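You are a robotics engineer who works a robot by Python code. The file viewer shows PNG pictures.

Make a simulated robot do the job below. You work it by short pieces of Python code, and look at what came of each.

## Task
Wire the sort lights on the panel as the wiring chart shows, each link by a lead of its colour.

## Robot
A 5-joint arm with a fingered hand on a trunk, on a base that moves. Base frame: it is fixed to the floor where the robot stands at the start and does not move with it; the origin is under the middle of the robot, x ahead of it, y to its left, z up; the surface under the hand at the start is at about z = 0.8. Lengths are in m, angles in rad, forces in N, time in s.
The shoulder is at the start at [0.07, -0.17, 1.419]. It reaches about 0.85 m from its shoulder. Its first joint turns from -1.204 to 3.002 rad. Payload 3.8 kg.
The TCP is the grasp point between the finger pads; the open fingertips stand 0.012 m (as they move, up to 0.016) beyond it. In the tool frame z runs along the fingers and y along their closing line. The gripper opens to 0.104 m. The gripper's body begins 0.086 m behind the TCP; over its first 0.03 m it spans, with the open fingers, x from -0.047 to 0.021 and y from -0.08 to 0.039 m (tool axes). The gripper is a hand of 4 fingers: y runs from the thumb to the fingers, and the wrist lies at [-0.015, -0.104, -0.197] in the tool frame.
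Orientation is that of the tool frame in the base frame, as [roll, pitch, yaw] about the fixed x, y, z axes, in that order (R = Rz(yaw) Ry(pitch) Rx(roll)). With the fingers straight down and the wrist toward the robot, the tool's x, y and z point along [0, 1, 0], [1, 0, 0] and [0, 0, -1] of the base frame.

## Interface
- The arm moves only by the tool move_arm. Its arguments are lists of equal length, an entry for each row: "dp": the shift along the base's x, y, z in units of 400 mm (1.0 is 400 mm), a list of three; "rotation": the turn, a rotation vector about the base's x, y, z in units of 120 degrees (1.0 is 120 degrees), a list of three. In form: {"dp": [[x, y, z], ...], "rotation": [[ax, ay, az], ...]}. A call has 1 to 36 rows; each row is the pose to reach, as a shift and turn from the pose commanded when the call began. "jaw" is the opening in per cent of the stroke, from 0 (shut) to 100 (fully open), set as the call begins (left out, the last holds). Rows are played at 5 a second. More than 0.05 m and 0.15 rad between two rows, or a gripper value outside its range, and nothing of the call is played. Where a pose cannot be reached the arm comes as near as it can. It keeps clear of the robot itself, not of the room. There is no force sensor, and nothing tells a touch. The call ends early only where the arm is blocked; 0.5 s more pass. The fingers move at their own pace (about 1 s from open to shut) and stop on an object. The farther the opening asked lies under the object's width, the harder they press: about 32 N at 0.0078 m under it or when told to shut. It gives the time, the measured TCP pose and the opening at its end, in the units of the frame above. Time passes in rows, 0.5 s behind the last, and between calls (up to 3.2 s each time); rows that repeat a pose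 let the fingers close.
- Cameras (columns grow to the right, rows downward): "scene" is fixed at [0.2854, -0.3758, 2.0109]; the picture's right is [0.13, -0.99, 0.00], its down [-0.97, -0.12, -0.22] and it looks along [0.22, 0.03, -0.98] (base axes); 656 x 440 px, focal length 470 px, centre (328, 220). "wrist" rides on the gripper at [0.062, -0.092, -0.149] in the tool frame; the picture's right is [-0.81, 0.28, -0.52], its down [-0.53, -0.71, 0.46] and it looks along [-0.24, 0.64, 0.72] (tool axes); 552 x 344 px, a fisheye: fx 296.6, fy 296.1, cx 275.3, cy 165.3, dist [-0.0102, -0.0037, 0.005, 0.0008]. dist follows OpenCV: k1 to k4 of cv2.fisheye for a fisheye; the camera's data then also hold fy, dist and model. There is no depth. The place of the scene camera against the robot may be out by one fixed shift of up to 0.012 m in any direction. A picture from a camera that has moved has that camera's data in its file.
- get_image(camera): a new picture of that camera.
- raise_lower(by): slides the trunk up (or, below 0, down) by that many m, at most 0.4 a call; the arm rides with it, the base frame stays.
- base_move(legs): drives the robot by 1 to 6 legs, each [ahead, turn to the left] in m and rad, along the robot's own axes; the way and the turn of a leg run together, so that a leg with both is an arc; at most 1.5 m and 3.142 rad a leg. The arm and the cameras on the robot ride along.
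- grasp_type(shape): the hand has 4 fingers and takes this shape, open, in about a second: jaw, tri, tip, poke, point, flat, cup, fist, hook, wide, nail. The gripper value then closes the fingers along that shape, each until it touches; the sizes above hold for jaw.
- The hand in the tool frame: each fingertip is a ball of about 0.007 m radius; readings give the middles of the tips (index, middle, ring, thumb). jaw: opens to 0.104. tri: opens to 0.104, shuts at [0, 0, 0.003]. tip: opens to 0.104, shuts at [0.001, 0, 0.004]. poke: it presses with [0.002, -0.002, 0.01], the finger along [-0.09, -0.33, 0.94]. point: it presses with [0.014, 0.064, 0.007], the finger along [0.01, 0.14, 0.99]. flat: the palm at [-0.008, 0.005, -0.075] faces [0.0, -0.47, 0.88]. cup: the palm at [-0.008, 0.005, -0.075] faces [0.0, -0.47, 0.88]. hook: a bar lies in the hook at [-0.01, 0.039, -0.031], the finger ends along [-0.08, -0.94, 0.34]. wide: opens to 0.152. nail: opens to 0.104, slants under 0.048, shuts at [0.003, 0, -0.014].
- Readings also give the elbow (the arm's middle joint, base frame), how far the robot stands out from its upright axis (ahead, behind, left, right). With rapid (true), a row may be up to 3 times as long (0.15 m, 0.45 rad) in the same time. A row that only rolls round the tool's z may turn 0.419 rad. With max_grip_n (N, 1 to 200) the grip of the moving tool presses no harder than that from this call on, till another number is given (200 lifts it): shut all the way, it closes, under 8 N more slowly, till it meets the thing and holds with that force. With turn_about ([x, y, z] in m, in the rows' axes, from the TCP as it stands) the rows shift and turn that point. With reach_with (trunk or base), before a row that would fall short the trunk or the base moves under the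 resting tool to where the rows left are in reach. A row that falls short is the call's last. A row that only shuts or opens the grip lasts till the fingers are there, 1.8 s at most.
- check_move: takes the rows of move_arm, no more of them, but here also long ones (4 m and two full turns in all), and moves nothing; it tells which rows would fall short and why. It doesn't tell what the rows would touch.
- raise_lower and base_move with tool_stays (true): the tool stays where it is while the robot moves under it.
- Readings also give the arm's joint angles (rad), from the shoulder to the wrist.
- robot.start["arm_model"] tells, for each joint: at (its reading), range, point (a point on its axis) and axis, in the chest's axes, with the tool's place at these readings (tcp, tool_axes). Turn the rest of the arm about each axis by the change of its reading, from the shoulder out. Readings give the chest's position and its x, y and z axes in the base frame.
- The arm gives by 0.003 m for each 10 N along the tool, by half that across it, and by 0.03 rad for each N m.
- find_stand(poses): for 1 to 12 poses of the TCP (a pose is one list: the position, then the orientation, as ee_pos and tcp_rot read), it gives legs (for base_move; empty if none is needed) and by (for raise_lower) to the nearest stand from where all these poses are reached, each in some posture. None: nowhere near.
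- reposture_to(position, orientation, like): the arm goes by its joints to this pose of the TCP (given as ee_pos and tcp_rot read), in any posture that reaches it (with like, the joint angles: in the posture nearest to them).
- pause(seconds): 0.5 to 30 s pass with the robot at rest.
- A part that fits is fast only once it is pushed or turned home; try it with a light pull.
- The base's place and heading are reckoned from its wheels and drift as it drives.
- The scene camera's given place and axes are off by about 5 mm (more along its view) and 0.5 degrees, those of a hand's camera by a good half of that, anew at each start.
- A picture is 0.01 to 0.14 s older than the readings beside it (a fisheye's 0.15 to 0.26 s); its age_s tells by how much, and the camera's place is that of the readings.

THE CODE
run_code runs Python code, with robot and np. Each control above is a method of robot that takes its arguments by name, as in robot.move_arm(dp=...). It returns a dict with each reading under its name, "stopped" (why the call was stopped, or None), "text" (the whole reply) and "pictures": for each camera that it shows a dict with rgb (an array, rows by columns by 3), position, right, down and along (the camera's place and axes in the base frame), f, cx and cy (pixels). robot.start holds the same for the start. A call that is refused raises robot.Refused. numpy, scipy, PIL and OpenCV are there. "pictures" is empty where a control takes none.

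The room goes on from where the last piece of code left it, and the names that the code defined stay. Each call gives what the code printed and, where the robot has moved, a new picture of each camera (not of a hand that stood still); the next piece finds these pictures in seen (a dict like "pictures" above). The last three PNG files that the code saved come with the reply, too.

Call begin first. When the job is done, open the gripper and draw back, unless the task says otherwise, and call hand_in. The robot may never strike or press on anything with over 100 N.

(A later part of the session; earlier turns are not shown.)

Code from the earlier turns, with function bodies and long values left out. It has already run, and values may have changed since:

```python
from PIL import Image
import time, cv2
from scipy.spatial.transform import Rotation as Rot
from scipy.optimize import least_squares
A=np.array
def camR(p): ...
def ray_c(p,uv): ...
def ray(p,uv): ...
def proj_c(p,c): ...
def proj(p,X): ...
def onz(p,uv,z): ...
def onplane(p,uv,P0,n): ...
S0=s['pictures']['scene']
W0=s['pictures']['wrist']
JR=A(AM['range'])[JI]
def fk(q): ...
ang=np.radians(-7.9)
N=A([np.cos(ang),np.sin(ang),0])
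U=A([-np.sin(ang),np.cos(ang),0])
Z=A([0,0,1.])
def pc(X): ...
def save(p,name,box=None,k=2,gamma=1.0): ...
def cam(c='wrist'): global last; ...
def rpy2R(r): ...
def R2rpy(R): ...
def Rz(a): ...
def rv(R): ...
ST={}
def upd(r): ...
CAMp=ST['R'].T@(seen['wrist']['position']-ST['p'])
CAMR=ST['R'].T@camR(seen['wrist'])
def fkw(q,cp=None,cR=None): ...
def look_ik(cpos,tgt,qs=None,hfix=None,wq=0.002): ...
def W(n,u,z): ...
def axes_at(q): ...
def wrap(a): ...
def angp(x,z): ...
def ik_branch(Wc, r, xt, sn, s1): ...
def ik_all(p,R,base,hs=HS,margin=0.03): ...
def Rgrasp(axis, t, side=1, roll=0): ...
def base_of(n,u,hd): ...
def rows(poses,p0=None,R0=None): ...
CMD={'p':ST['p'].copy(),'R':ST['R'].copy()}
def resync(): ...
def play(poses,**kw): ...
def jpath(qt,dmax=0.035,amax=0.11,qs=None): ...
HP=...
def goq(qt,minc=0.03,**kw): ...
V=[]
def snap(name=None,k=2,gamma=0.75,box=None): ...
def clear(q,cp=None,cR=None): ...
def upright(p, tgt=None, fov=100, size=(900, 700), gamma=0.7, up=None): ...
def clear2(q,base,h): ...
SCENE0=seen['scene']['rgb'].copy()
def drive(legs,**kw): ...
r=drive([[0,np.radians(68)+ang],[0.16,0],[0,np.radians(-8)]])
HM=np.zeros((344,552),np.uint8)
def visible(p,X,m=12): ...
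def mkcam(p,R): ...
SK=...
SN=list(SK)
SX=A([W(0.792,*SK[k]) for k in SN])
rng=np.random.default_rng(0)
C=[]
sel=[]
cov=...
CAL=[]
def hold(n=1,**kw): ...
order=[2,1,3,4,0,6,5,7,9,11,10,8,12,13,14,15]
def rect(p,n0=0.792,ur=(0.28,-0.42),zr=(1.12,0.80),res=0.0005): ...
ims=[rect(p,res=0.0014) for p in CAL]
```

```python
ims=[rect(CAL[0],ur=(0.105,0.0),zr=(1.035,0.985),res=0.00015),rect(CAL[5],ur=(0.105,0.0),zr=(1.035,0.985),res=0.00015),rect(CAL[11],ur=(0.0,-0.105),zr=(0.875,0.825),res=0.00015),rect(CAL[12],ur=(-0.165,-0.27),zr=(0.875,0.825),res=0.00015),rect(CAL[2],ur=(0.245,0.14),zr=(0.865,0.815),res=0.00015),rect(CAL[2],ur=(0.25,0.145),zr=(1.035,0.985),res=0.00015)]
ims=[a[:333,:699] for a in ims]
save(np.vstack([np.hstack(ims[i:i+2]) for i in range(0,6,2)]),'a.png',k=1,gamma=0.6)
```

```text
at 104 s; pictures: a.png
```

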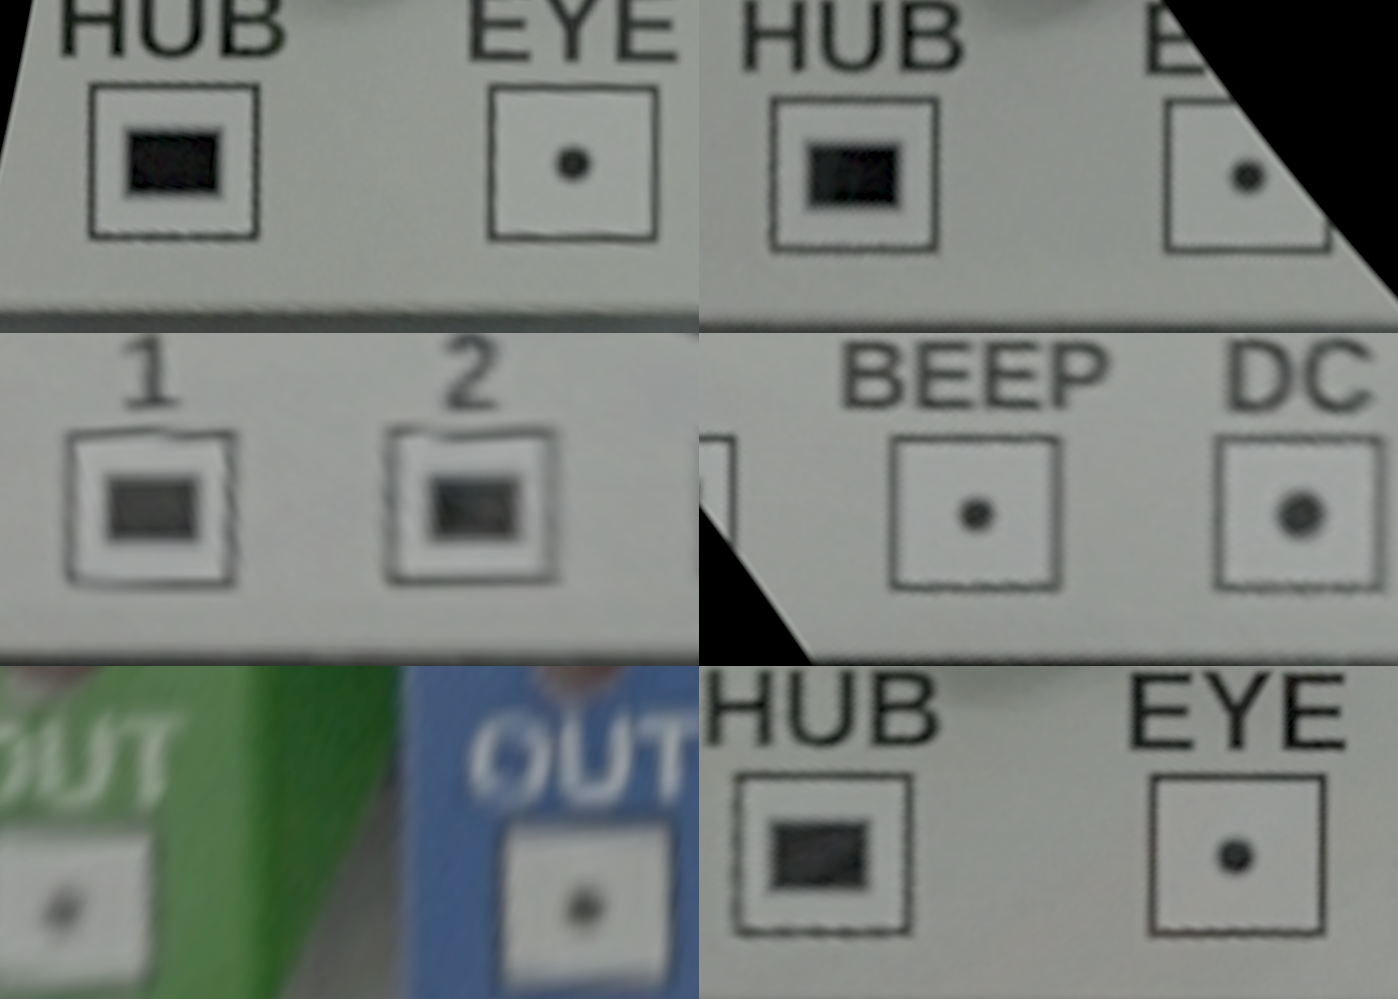

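```python
RES=0.0002
def tmpl(kind,blur=0.0005):
    g=np.arange(-72,73)*RES; x,y=np.meshgrid(g,g[5:-5]); ax,ay=np.abs(x),np.abs(y)
    T=np.ones_like(x); d=np.maximum(ax-0.0125,ay-0.0115)
    if kind=='eye': T[d>-0.0005]=0.35
    else: T[np.abs(d)<0.00045]=0.1
    if kind=='rect': T[(ax<0.0071)&(ay<0.0049)]=0.15
    elif kind=='dc': T[np.hypot(x,y)<0.0033]=0.15
    else: T[np.hypot(x,y)<0.0024]=0.15
    return cv2.GaussianBlur(T.astype(np.float32),(0,0),blur/RES)
KIND={k:('rect' if k in('LAh','LBh','LCh','CNT','H1','H2','H3','H4') else 'dc' if k in('HDC','BAT') else 'eye' if k in('EA','EB','EC') else 'jack') for k in SN}
TM={k:tmpl(k) for k in ('rect','dc','eye','jack')}
def patch(p,X,e1,e2,h1,h2,res):
    a=np.arange(-int(h1/res),int(h1/res)+1)*res; b=np.arange(-int(h2/res),int(h2/res)+1)*res; aa,bb=np.meshgrid(a,b)
    uv=proj(p,(X+aa[...,None]*e1+bb[...,None]*e2).reshape(-1,3)).reshape(*aa.shape,2).astype(np.float32)
    return cv2.remap(p['rgb'],uv[...,0],uv[...,1],cv2.INTER_CUBIC),uv
def subpix(M):
    j,i=np.unravel_index(np.argmax(M),M.shape)
    if not(0<i<M.shape[1]-1 and 0<j<M.shape[0]-1): return i,j,-1
    di=0.5*(M[j,i-1]-M[j,i+1])/(M[j,i-1]-2*M[j,i]+M[j,i+1]-1e-12); dj=0.5*(M[j-1,i]-M[j+1,i])/(M[j-1,i]-2*M[j,i]+M[j+1,i]-1e-12)
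    return i+di,j+dj,M[j,i]
def find_sock(p,k,X,srch=0.012,Uv=None):
    Uv=U if Uv is None else Uv
    if not visible(p,A([X+a*0.014*Uv+b*0.013*Z for a in(-1,1) for b in(-1,1)]),m=2).all(): return None
    im,_=patch(p,X,-Uv,-Z,0.0145+srch,0.0135+srch,RES)
    g=(im.min(2) if KIND[k]=='eye' else im.mean(2)).astype(np.float32)
    M=cv2.matchTemplate(g,TM[KIND[k]],cv2.TM_CCOEFF_NORMED); i,j,sc=subpix(M)
    Xf=X-Uv*(i-(M.shape[1]-1)/2)*RES-Z*(j-(M.shape[0]-1)/2)*RES
    return proj(p,Xf)[0],sc,Xf
SX=A([W(0.792,SK[k][0]-0.007,1.009 if SK[k][1]>0.9 else 0.842) for k in SN])
OBS=[]
for vi,p in enumerate(CAL):
    for si,k in enumerate(SN):
        f=find_sock(p,k,SX[si],0.016)
        if f and f[1]>0.62: OBS.append((vi,si,f[0],f[1]))
print(len(OBS),np.bincount([o[1] for o in OBS]),np.bincount([o[0] for o in OBS]))
CAMp0,CAMR0=CAMp.copy(),CAMR.copy()
def ba(OBS,views,sp=0.0004,sr=0.0015):
    vi=A([o[0] for o in OBS]); si=A([o[1] for o in OBS]); uv=A([o[2] for o in OBS]); nv=len(views)
    TP=A([v['tp'] for v in views]); TR=A([v['tR'] for v in views])
    def f(x):
        cp=CAMp0+x[:3]; cR=Rot.from_rotvec(x[3:6]).as_matrix()@CAMR0; X=SX+x[6:60].reshape(-1,3); d=x[60:].reshape(-1,6)
        R=Rot.from_rotvec(d[:,3:]).as_matrix()@TR; P=TP+d[:,:3]+R@cp; RC=R@cR
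        c=np.einsum('ni,nij->nj',X[si]-P[vi],RC[vi])
        return np.r_[((proj_c(W0,c)-uv)/0.25).ravel(),(d[:,:3]/sp).ravel(),(d[:,3:]/sr).ravel(),x[:3]/0.004,x[3:6]/0.008,x[6:60]/0.02]
    o=least_squares(f,np.zeros(60+6*nv),loss='soft_l1',f_scale=2,x_scale=0.001)
    return o
o=ba(OBS,CAL); x=o.x
print('rms px',np.sqrt(np.mean(o.fun[:2*len(OBS)]**2))*0.25,'cam',CAMp0+x[:3],x[3:6])
print('pose dev',x[60:].reshape(-1,6).std(0))
cov=np.linalg.inv(o.jac.T@o.jac); print(np.sqrt(np.diag(cov))[:6])
for k,X,sg in zip(SN,SX+x[6:60].reshape(-1,3),np.sqrt(np.diag(cov))[6:60].reshape(-1,3)): print(k,pc(X)[0],sg)
```

```text
119 [ 3  4  6  7  5  7  4  1  6 11  8  9  9  9  9  7  8  6] [10 12  3 12  8  9 12 11  7  6  8  4  3  6  8]
rms px 0.06341453088143735 cam [ 0.0615 -0.0946 -0.1513] [-0.0034 -0.0006 -0.0045]
pose dev [0.0003 0.0003 0.0004 0.0004 0.0006 0.0009]
[0.0003 0.0003 0.0003 0.0007 0.0008 0.001 ]
LAh [0.7768 0.2157 1.0173] [0.0007 0.0003 0.0004]
LAe [0.7773 0.1599 1.0172] [0.0007 0.0003 0.0004]
LBh [0.7776 0.0809 1.0173] [0.0008 0.0003 0.0004]
LBe [0.7784 0.0248 1.0171] [0.0006 0.0003 0.0004]
LCh [ 0.7789 -0.0544  1.0169] [0.0008 0.0006 0.0004]
LCe [ 0.779  -0.1101  1.0171] [0.0007 0.0006 0.0004]
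CNT [ 0.7795 -0.2218  1.0171] [0.0009 0.0011 0.0004]
BEEP [ 0.787  -0.3703  1.0139] [0.0092 0.0172 0.0055]
EA [0.7775 0.218  0.8568] [0.0007 0.0003 0.0008]
EB [0.7777 0.1479 0.857 ] [0.0006 0.0002 0.0006]
EC [0.7782 0.0779 0.8569] [0.0007 0.0002 0.0007]
H1 [ 0.7791 -0.0124  0.8564] [0.0006 0.0004 0.0007]
H2 [ 0.7791 -0.0583  0.8567] [0.0007 0.0005 0.0007]
H3 [ 0.7796 -0.1044  0.8565] [0.0007 0.0006 0.0007]
H4 [ 0.7796 -0.1504  0.8569] [0.0007 0.0007 0.0007]
HB [ 0.78   -0.1963  0.8568] [0.0008 0.0009 0.0007]
HDC [ 0.7807 -0.2426  0.8565] [0.0009 0.0012 0.0008]
BAT [ 0.7814 -0.3627  0.8565] [0.001 0.002 0.001]
at 104 s; pictures: none, as the robot has not moved
```

```python
CAMp=CAMp0+x[:3]; CAMR=Rot.from_rotvec(x[3:6]).as_matrix()@CAMR0
SXf=SX+x[6:60].reshape(-1,3); good=[i for i,k in enumerate(SN) if k!='BEEP']
c=pc(SXf[good]); k1,k0=np.polyfit(c[:,1],c[:,0],1); print(k1,k0,(c[:,0]-k1*c[:,1]-k0).std())
PF={'ang':ang-np.arctan(k1),'off':np.zeros(3)}
def setPF(a,off):
    global ang,N,U
    PF['ang']=a; PF['off']=A(off,float); ang=a; N=A([np.cos(a),np.sin(a),0]); U=A([-np.sin(a),np.cos(a),0])
setPF(PF['ang'],[0,0,0])
def pc(X): X=np.atleast_2d(X)-PF['off']; return np.stack([X@N,X@U,X[:,2]],1)
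def W(n,u,z): return PF['off']+n*N+u*U+z*Z
NF=float(pc(SXf[good])[:,0].mean())
SK={k:(float(pc(X)[0,1]),1.0170 if pc(X)[0,2]>0.9 else 0.8570) for k,X in zip(SN,SXf)}
SK['BEEP']=(SK['BAT'][0],1.017); print(NF,np.degrees(ang),{k:round(v[0],4) for k,v in SK.items()})
def sock(k): return W(NF,*SK[k])
def snap(name=None,k=2,gamma=0.75,box=None):
    r=robot.get_image(camera='wrist'); p=mkcam(ST['p'],ST['R']); p['rgb']=r['pictures']['wrist']['rgb']; p['tp']=ST['p'].copy(); p['tR']=ST['R'].copy(); p['q']=ST['q'].copy(); p['PF']=(PF['ang'],PF['off'].copy()); V.append(p)
    if name: save(p,name,k=k,gamma=gamma,box=box)
    return p
for i,p in enumerate(CAL):
    d=x[60:].reshape(-1,6)[i]; p.update(mkcam(p['tp']+d[:3],Rot.from_rotvec(d[3:]).as_matrix()@p['tR']))
def top(p,z=0.8,nr=(0.80,0.36),ur=(0.28,-0.75),res=0.001):
    us=np.arange(ur[0],ur[1],-res); ns=np.arange(nr[0],nr[1],-res); uu,nn=np.meshgrid(us,ns)
    X=PF['off']+nn[...,None]*N+uu[...,None]*U+z*Z
    uv=proj(p,X.reshape(-1,3)).reshape(*uu.shape,2).astype(np.float32)
    return cv2.remap(p['rgb'],uv[...,0],uv[...,1],cv2.INTER_CUBIC)
def clear(q,cp=None,cR=None):
    p,R,pts=fkw(q,cp,cR); X=np.vstack([p+HP@R.T,pts[3],(pts[3]+pts[2])/2,pts[2]]); rad=np.r_[np.zeros(len(HP)),0.05,0.05,0.06]
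    c=pc(X)
    dt=np.hypot(np.maximum(0.36-c[:,0],0),np.maximum(c[:,2]-0.81,0))-rad
    dp_=np.hypot(np.maximum(NF-c[:,0],0),np.maximum(c[:,2]-1.135,0))-rad
    dw=c[:,1]+0.86-rad
    dl=np.hypot(np.hypot(np.maximum(0.28-c[:,1],0),np.maximum(0.36-c[:,0],0)),np.maximum(c[:,2]-np.where(c[:,1]>0.45,0.93,0.86),0))-rad
    return dt.min(),dp_.min(),dw.min(),dl.min()
def base_of(n,u,hd): b=W(n,u,0); return (b[0],b[1],hd+ang)
def curbase(): return (ST['cp'][0],ST['cp'][1],np.arctan2(ST['cR'][1,0],ST['cR'][0,0]))
# views of the red plugs
tg=W(0.655,0.06,0.81); C=[]
for i in range(25000):
    q=rng.uniform([-1.1,0.3,0.3,-1.7,-2.9],[0.2,1.5,2.0,0.9,2.9])
    p,R,_=fkw(q); c=pc(p)[0]
    if not(0.45<c[0]<0.74 and 0.84<c[2]<0.92): continue
    if min(clear(q))<0.035: continue
    cm=mkcam(p,R); d=tg-cm['position']; dist=np.linalg.norm(d)
    if dist<0.23 and visible(cm,tg+A([[0,0,0],[.02,.03,0],[-.02,-.03,0]]),m=25).all(): C.append((q,d/dist,dist))
print(len(C))
sel=[min(C,key=lambda c:c[2])]
for k in range(4): sel.append(max(C,key=lambda c:min(np.linalg.norm(c[1]-s_[1]) for s_ in sel)-2*c[2]))
sel.sort(key=lambda c:-c[0][4])
for c in sel: print(np.round(c[0],2),c[1]@N,c[1]@U,c[1][2],c[2])
```

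```text
-0.007151614473239823 0.7786099570122252 0.0002999953576641655
0.7785900465433218 -7.490249659524323 {'LAh': 0.2101, 'LAe': 0.1543, 'LBh': 0.0754, 'LBe': 0.0192, 'LCh': -0.0599, 'LCe': -0.1156, 'CNT': -0.2273, 'BEEP': -0.3682, 'EA': 0.2124, 'EB': 0.1424, 'EC': 0.0723, 'H1': -0.018, 'H2': -0.0639, 'H3': -0.1099, 'H4': -0.1559, 'HB': -0.2018, 'HDC': -0.2482, 'BAT': -0.3682}
29
[-0.93  1.03  1.58 -0.92  1.64] 0.5582468439956388 0.03811758432454438 -0.8287988362287739 0.20850555052988348
[-0.13  0.71  1.09 -1.64  1.12] 0.07939286414898705 -0.6864785190193071 -0.7228028887928433 0.1577594454981287
[-0.73  0.75  1.18  0.84 -0.96] 0.6941420870699402 0.5879780077400987 -0.4152693407562997 0.18140006500808478
[-0.57  0.82  0.88  0.9  -1.05] 0.21147483449508356 0.8124163974356213 -0.5433764731316619 0.1683901754653021
[-0.72  0.91  1.43  0.19 -1.11] 0.3496269355049146 0.37685533513212777 -0.8577534974291239 0.16949617200903117
at 104 s; pictures: none, as the robot has not moved
```

```python
def segclear(a,b,cp=None,cR=None): return A([clear(a+(b-a)*k,cp,cR) for k in np.linspace(0,1,15)]).min()
def goq2(qt,minc=0.03,**kw):
    qt=A(qt,float); qs=ST['q'].copy(); need=min(minc,min(clear(qs))-0.002,min(clear(qt))-0.002)
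    if need<0.0: print('end too near',need); return False
    if segclear(qs,qt)>=need: return play(jpath(qt),**kw)
    best=None
    for i in range(400):
        d=rng.normal(0,0.3,5)*[0.7,0.7,1,1,0]; v1=np.clip(qs+(qt-qs)*0.15+d,JR[:,0]+.05,JR[:,1]-.05); v2=np.clip(qs+(qt-qs)*0.85+d,JR[:,0]+.05,JR[:,1]-.05)
        if best is not None and np.linalg.norm(d)>best[0]: continue
        if min(clear(v1))<minc or min(clear(v2))<minc: continue
        if segclear(v1,v2)>=minc and segclear(qs,v1)>=need and segclear(v2,qt)>=need: best=(np.linalg.norm(d),v1,v2)
    if best is None: print('no way'); return False
    return play(jpath(best[1])+jpath(best[2],qs=best[1])+jpath(qt,qs=best[2]),**kw)
PV=[]
for i in (0,1,4,2,3):
    if goq2(sel[i][0],minc=0.045): upd(robot.pause(seconds=0.5)); PV.append(snap())
ims=[upright(p,tg,fov=26,size=(520,400)) for p in PV]
while len(ims)<6: ims.append(ims[0]*0)
save(np.vstack([np.hstack(ims[:3]),np.hstack(ims[3:])]),'a.png',k=1)
```

```text
at 122 s; pictures: scene, wrist, a.png
```

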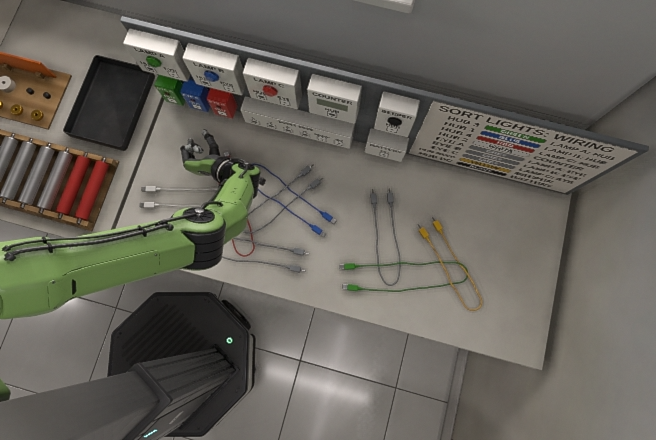

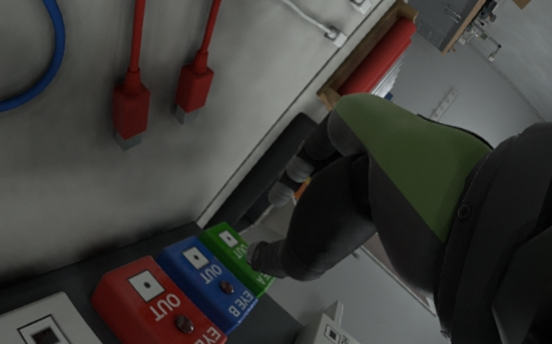

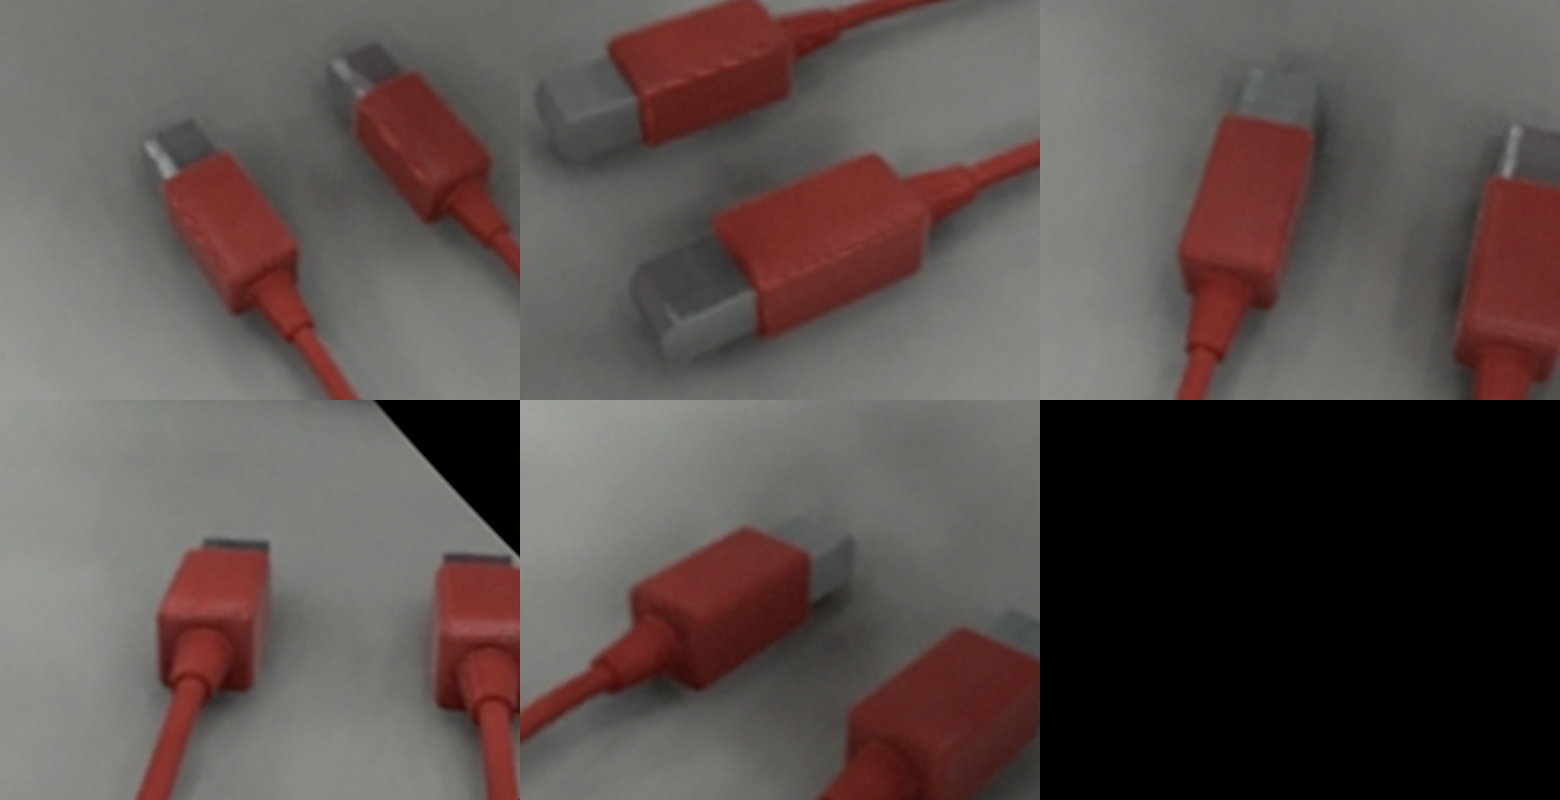

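```python
def ring_box(x,w,h,c):
    w/=2;h/=2
    return A([[x,w,h-c],[x,w-c,h],[x,-w+c,h],[x,-w,h-c],[x,-w,-h+c],[x,-w+c,-h],[x,w-c,-h],[x,w,-h+c]])
def ring_cyl(x,r,n=16):
    a=np.arange(n)*2*np.pi/n; return np.stack([np.full(n,x),r*np.cos(a),r*np.sin(a)],1)
def plug_parts(D):
    L,w,h=D['L'],D['w'],D['h']; c=0.0007
    body=[ring_box(-L/2,w-2*c,h-2*c,c*.5),ring_box(-L/2+c,w,h,c),ring_box(L/2-c,w,h,c),ring_box(L/2,w-2*c,h-2*c,c*.5)]
    if D['kind']=='rect':
        ch=D['ch']; nose=[ring_box(L/2,D['wn'],D['hn'],0.0003),ring_box(L/2+D['Ln']-ch,D['wn'],D['hn'],0.0003),ring_box(L/2+D['Ln'],D['wn']-1.4*ch,D['hn']-1.4*ch,0.0003)]
    else:
        ch=D['ch']; nose=[ring_cyl(L/2,D['wn']/2),ring_cyl(L/2+D['Ln']-ch,D['wn']/2),ring_cyl(L/2+D['Ln'],D['wn']/2-0.6*ch)]
    rel=[ring_cyl(-L/2,D['r1']),ring_cyl(-L/2-D['Lr'],D['r2'])]
    return body,nose,rel
def plug_polys(p,c,R,D):
    body,nose,rel=plug_parts(D); e=R.T@(p['position']-c); P=lambda X: proj(p,c+X@R.T)
    hull=lambda X: cv2.convexHull(P(X).astype(np.float32))[:,0].astype(float)
    L,w,h=D['L']/2,D['w']/2,D['h']/2; sy,sz,sx=np.sign(e[1]),np.sign(e[2]),np.sign(e[0]); k=0.00035
    B=[(1,hull(np.vstack(body)))]
    if abs(e[1])>w: B.append((2,hull(A([[a*(L-k),sy*(w-k),b*(h-k)] for a in(-1,1) for b in(-1,1)]+[[a*(L-2*k),sy*w,-sz*(h-2*k)] for a in(-1,1)]))))
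    if abs(e[0])>L: B.append((3,hull(A([[sx*(L-k),a*(w-k),b*(h-k)] for a in(-1,1) for b in(-1,1)]))))
    Nn=[(4,hull(np.vstack(nose)))]
    if D['kind']=='rect':
        Nn.append((5,hull(A([[x_,a*D['wn']/2,sz*D['hn']/2] for a in(-1,1) for x_ in(L,L+D['Ln']-D['ch'])]))))
    Rl=[(6,hull(np.vstack(rel)))]
    if e[0]>L: return Rl+B+Nn
    if e[0]<-L: return Nn+B+Rl
    return Nn+Rl+B
SS=5
def raster(polys,box):
    x0,y0,x1,y1=box; lab=np.zeros(((y1-y0)*SS,(x1-x0)*SS),np.uint8)
    for l,uv in polys:
        ctr=uv.mean(0); v=uv-ctr; uv=uv-v/np.linalg.norm(v,axis=1,keepdims=True)*0.5/SS
        cv2.fillConvexPoly(lab,np.round((((uv-[x0,y0])+0.5)*SS-0.5)*16).astype(np.int32),int(l),cv2.LINE_8,4)
    return lab
class View:
    def __init__(s_,p,c,R,D,excl=None,pad=5):
        s_.p=p; po=plug_polys(p,c,R,D); uv=np.vstack([u for _,u in po]); H_,W_=p['rgb'].shape[:2]
        s_.box=b=(max(int(uv[:,0].min())-pad-3,0),max(int(uv[:,1].min())-pad-3,0),min(int(uv[:,0].max())+pad+4,W_),min(int(uv[:,1].max())+pad+4,H_))
        m=cv2.resize((raster(po,b)>0).astype(np.float32),(b[2]-b[0],b[3]-b[1]),interpolation=cv2.INTER_AREA)>0.3
        m=cv2.dilate(m.astype(np.uint8),cv2.getStructuringElement(cv2.MORPH_ELLIPSE,(2*pad+1,2*pad+1)))
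        xb=-D['L']/2-D['Lr']; cord=np.vstack([ring_cyl(xb-0.001,0.003),ring_cyl(xb-0.012,0.006)])
        cv2.fillConvexPoly(m,np.round(cv2.convexHull(proj(p,c+cord@R.T).astype(np.float32))[:,0]-b[:2]).astype(np.int32),0)
        if excl is not None: m[excl[b[1]:b[3],b[0]:b[2]]>0]=0
        s_.m=m>0; s_.I=np.sqrt(p['rgb'][b[1]:b[3],b[0]:b[2]][s_.m].astype(float)/255)*40
        yy,xx=np.nonzero(s_.m); xx=(xx-xx.mean())/20; yy=(yy-yy.mean())/20; s_.poly=np.stack([1+0*xx,xx,yy,xx*xx,xx*yy,yy*yy],1)
    def res(s_,c,R,D,shadow=True):
        b=s_.box; lab=raster(plug_polys(s_.p,c,R,D),b); sz=(b[2]-b[0],b[3]-b[1])
        cov=[cv2.GaussianBlur(cv2.resize((lab==l).astype(np.float32),sz,interpolation=cv2.INTER_AREA),(0,0),0.6) for l in range(7)]
        bg=cov[0][s_.m]; Bs=[bg[:,None]*s_.poly]+[cv[s_.m][:,None] for cv in cov[1:]]
        if shadow:
            if not hasattr(s_,'sh'):
                ft=A([[a*D['L']/2,b_*D['w']/2,-D['h']/2] for a in(-1,1) for b_ in(-1,1)])
                f=cv2.resize((raster([(1,cv2.convexHull(proj(s_.p,c+ft@R.T).astype(np.float32))[:,0].astype(float))],b)>0).astype(np.float32),sz,interpolation=cv2.INTER_AREA)
                s_.sh=cv2.GaussianBlur(f,(0,0),5)[s_.m]
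            Bs.append((bg*s_.sh)[:,None])
        M=np.hstack(Bs); co=np.linalg.solve(M.T@M+1e-3*np.eye(M.shape[1]),M.T@s_.I)
        return (M@co-s_.I).ravel()
def gn(f,x0,steps,it=8,hub=1.0):
    x=A(x0,float); steps=A(steps,float); rho=lambda r: (2*hub*hub*(np.sqrt(1+(r/hub)**2)-1)).sum(); r=f(x); c0=rho(r)
    for _ in range(it):
        J=np.stack([(f(x+np.eye(len(x))[i]*steps[i])-f(x-np.eye(len(x))[i]*steps[i]))/2 for i in range(len(x))],1)
        w=1/np.sqrt(1+(r/hub)**2); H=J.T@(J*w[:,None]); d=-np.linalg.solve(H+1e-3*np.eye(len(x)),J.T@(w*r))*steps
        best=None
        for k in (0.5,1,2,4):
            rr=f(x+k*d); cc=rho(rr)
            if best is None or cc<best[0]: best=(cc,k,rr)
        if best[0]>=c0: break
        x=x+best[1]*d; dc=c0-best[0]; c0,r=best[0],best[2]
        if dc<1e-4*c0: break
    return x,c0/len(r)
def overlay(p,items,ctr=None,half=(60,45),k=5,gamma=0.65,pts=()):
    if ctr is None: ctr=proj(p,items[0][0])[0]
    x0,y0=int(ctr[0])-half[0],int(ctr[1])-half[1]
    im=A(Image.fromarray((255*(p['rgb']/255.)**gamma).astype(np.uint8)).crop((x0,y0,x0+2*half[0],y0+2*half[1])).resize((2*half[0]*k,2*half[1]*k),Image.BICUBIC))
    T=lambda uv: np.round((((uv-[x0,y0])+0.5)*k-0.5)*16).astype(np.int32)
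    for c,R,D in items:
        for l,uv in plug_polys(p,c,R,D): cv2.polylines(im,[T(uv)],True,(0,255,255),1,cv2.LINE_AA,4)
    for X in pts: cv2.circle(im,tuple(T(proj(p,X)[0]).tolist()),40,(255,0,255),1,cv2.LINE_AA,4)
    return im
def up2ray(p,tgt,uv,fov=26,size=(520,400)):
    d=A(tgt)-p['position']; d/=np.linalg.norm(d); rt=np.cross(d,Z); rt/=np.linalg.norm(rt); dn=np.cross(d,rt); f=size[0]/2/np.tan(np.radians(fov/2))
    v=d+(uv[0]-size[0]/2)/f*rt+(uv[1]-size[1]/2)/f*dn; return v/np.linalg.norm(v)
def tri(os_,ds):
    M=sum(np.eye(3)-np.outer(d,d) for d in ds); b=sum((np.eye(3)-np.outer(d,d))@o for o,d in zip(os_,ds)); X=np.linalg.solve(M,b)
    return X,[float(np.linalg.norm(np.cross(X-o,d))) for o,d in zip(os_,ds)]
# left red plug: middle of the top face, and end of the relief
Xa,e=tri([PV[i]['position'] for i in (0,1,2,3)],[up2ray(PV[i],tg,uv) for i,uv in zip((0,1,2,3),[(235,215),(300,215),(207,192),(215,178)])]); print(pc(Xa),e)
Xb,e=tri([PV[i]['position'] for i in (0,1,2,3)],[up2ray(PV[i],tg,uv) for i,uv in zip((0,1,2,3),[(302,331),(455,176),(165,350),(194,283)])]); print(pc(Xb),e)
```

```text
[[0.6491 0.0647 0.8136]] [0.000523498388978226, 0.0007253412678012247, 0.0004010564012269587, 0.0008041557906328805]
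[[0.6286 0.0509 0.8091]] [0.0002216364231650447, 0.0012276589850534613, 0.0003829444952398477, 0.0012014626905481897]
at 122 s; pictures: none, as the robot has not moved
```

```python
DR=dict(kind='rect',L=0.026,w=0.015,h=0.013,Ln=0.012,wn=0.0125,hn=0.0085,ch=0.0015,r1=0.004,r2=0.0028,Lr=0.012)
keys=['L','w','h','Ln','wn','hn','r1','r2','Lr']
def Rpl(yaw,pitch=0,roll=0): return Rot.from_euler('ZYX',[yaw,pitch,roll]).as_matrix()
c=Xa-A([0,0,0.0065]); d=Xa-Xb; xx=np.r_[c,np.arctan2(d[1],d[0]),0,0,[DR[k] for k in keys]]
t0=time.time()
for rep in range(2):
    D=dict(DR,**dict(zip(keys,xx[6:]))); vs=[View(p,xx[:3],Rpl(*xx[3:6]),D,HM) for p in PV]
    def f(x):
        D=dict(DR,**dict(zip(keys,x[6:]))); return np.concatenate([v.res(x[:3],Rpl(*x[3:6]),D) for v in vs])
    xx,cst=gn(f,xx,[3e-4]*3+[0.02]*3+[4e-4]*9)
    print(pc(xx[:3]),np.degrees(xx[3:6]),dict(zip(keys,np.round(xx[6:]*1000,2))),cst,time.time()-t0)
D=dict(DR,**dict(zip(keys,xx[6:])))
ims=[overlay(p,[(xx[:3],Rpl(*xx[3:6]),D)],half=(52,48)) for p in PV]; ims.append(ims[0]*0)
save(np.vstack([np.hstack(ims[:3]),np.hstack(ims[3:])]),'a.png',k=1)
```

```text
[[0.649  0.0652 0.8071]] [26.9122  0.2394  0.4101] {'L': np.float64(26.15), 'w': np.float64(13.76), 'h': np.float64(12.75), 'Ln': np.float64(12.38), 'wn': np.float64(10.53), 'hn': np.float64(8.45), 'r1': np.float64(3.98), 'r2': np.float64(2.98), 'Lr': np.float64(11.29)} 1.0133738769251823 2.274991273880005
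[[0.6489 0.0652 0.807 ]] [26.9644  0.2403  0.4541] {'L': np.float64(26.14), 'w': np.float64(13.74), 'h': np.float64(12.8), 'Ln': np.float64(12.37), 'wn': np.float64(10.51), 'hn': np.float64(8.58), 'r1': np.float64(3.94), 'r2': np.float64(2.91), 'Lr': np.float64(11.64)} 1.0025542657970272 3.1954190731048584
at 122 s; pictures: a.png
```

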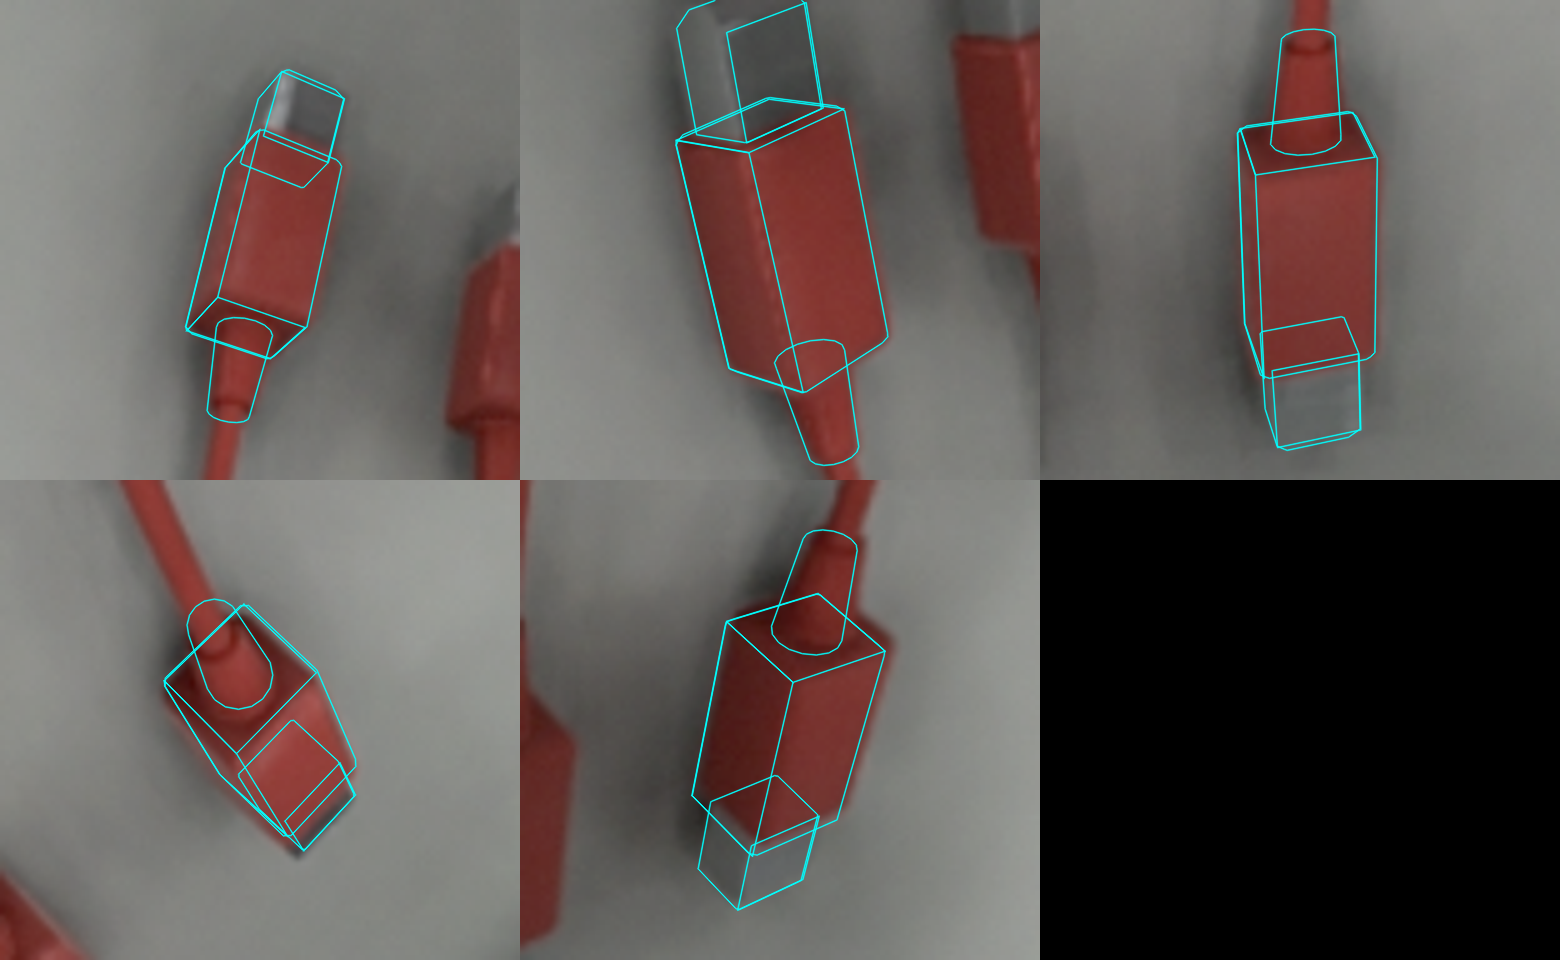

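```python
DR=dict(kind='rect',L=0.026,w=0.0143,h=0.0128,Ln=0.0123,wn=0.011,hn=0.0083,ch=0.0015,r1=0.0039,r2=0.0029,Lr=0.0116)
SC=dict(S0); SC['rgb']=SCENE0
# sockets in the overhead picture
so=[]
for k in SN:
    X=sock(k); im,_=patch(SC,X,-U,-Z,0.0145+0.02,0.0135+0.03,RES)
    T=cv2.GaussianBlur(TM[KIND[k]],(0,0),sigmaX=5,sigmaY=12)
    M=cv2.matchTemplate((im.min(2) if KIND[k]=='eye' else im.mean(2)).astype(np.float32),T,cv2.TM_CCOEFF_NORMED); i,j,sc=subpix(M)
    du=-(i-(M.shape[1]-1)/2)*RES; dz=-(j-(M.shape[0]-1)/2)*RES
    so.append((k,proj(SC,X+U*du+Z*dz)[0],sc)); print(k,round(du,4),round(dz,4),round(float(sc),2),end=' | ')
a=top(SC,z=0.807); 
def grid(a,nr=(0.80,0.36),ur=(0.28,-0.75),res=0.001,k=1.5,step=0.1):
    a=cv2.resize((255*(a/255.)**0.8).astype(np.uint8),None,fx=k,fy=k,interpolation=cv2.INTER_CUBIC)
    for u in np.arange(np.floor(ur[0]/step)*step,ur[1],-step):
        x_=int((ur[0]-u)/res*k); cv2.putText(a,f'{u:.2f}',(x_-15,a.shape[0]-4),0,0.4,(0,0,255),1)
        for n in np.arange(np.floor(nr[0]/step)*step,nr[1],-step): cv2.drawMarker(a,(x_,int((nr[0]-n)/res*k)),(0,255,255),0,7,1)
    for n in np.arange(np.floor(nr[0]/step)*step,nr[1],-step): cv2.putText(a,f'{n:.2f}',(0,int((nr[0]-n)/res*k)+4),0,0.4,(0,0,255),1)
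    return a
save(grid(a),'a.png',k=1)
ims=[top(CAL[i],z=0.807) for i in (1,6)]
save(np.vstack([grid(a,k=1) for a in ims]),'b.png',k=1)
```

```text
LAh -0.0104 0.03 -1.0 | LAe 0.0144 0.0269 0.4 | LBh -0.006 0.03 -1.0 | LBe -0.0046 0.03 -1.0 | LCh -0.0017 0.0277 0.75 | LCe -0.0009 0.0284 0.53 | CNT 0.0013 0.0258 0.65 | BEEP 0.0061 0.025 0.6 | EA 0.0088 0.0099 0.43 | EB 0.0075 0.0074 0.47 | EC -0.0068 0.03 -1.0 | H1 -0.0014 0.03 -1.0 | H2 -0.0014 0.03 -1.0 | H3 -0.0006 0.03 -1.0 | H4 0.0012 0.03 -1.0 | HB 0.0135 0.026 0.43 | HDC 0.0034 0.03 -1.0 | BAT 0.0063 0.0292 0.52 |
at 122 s; pictures: a.png, b.png
```

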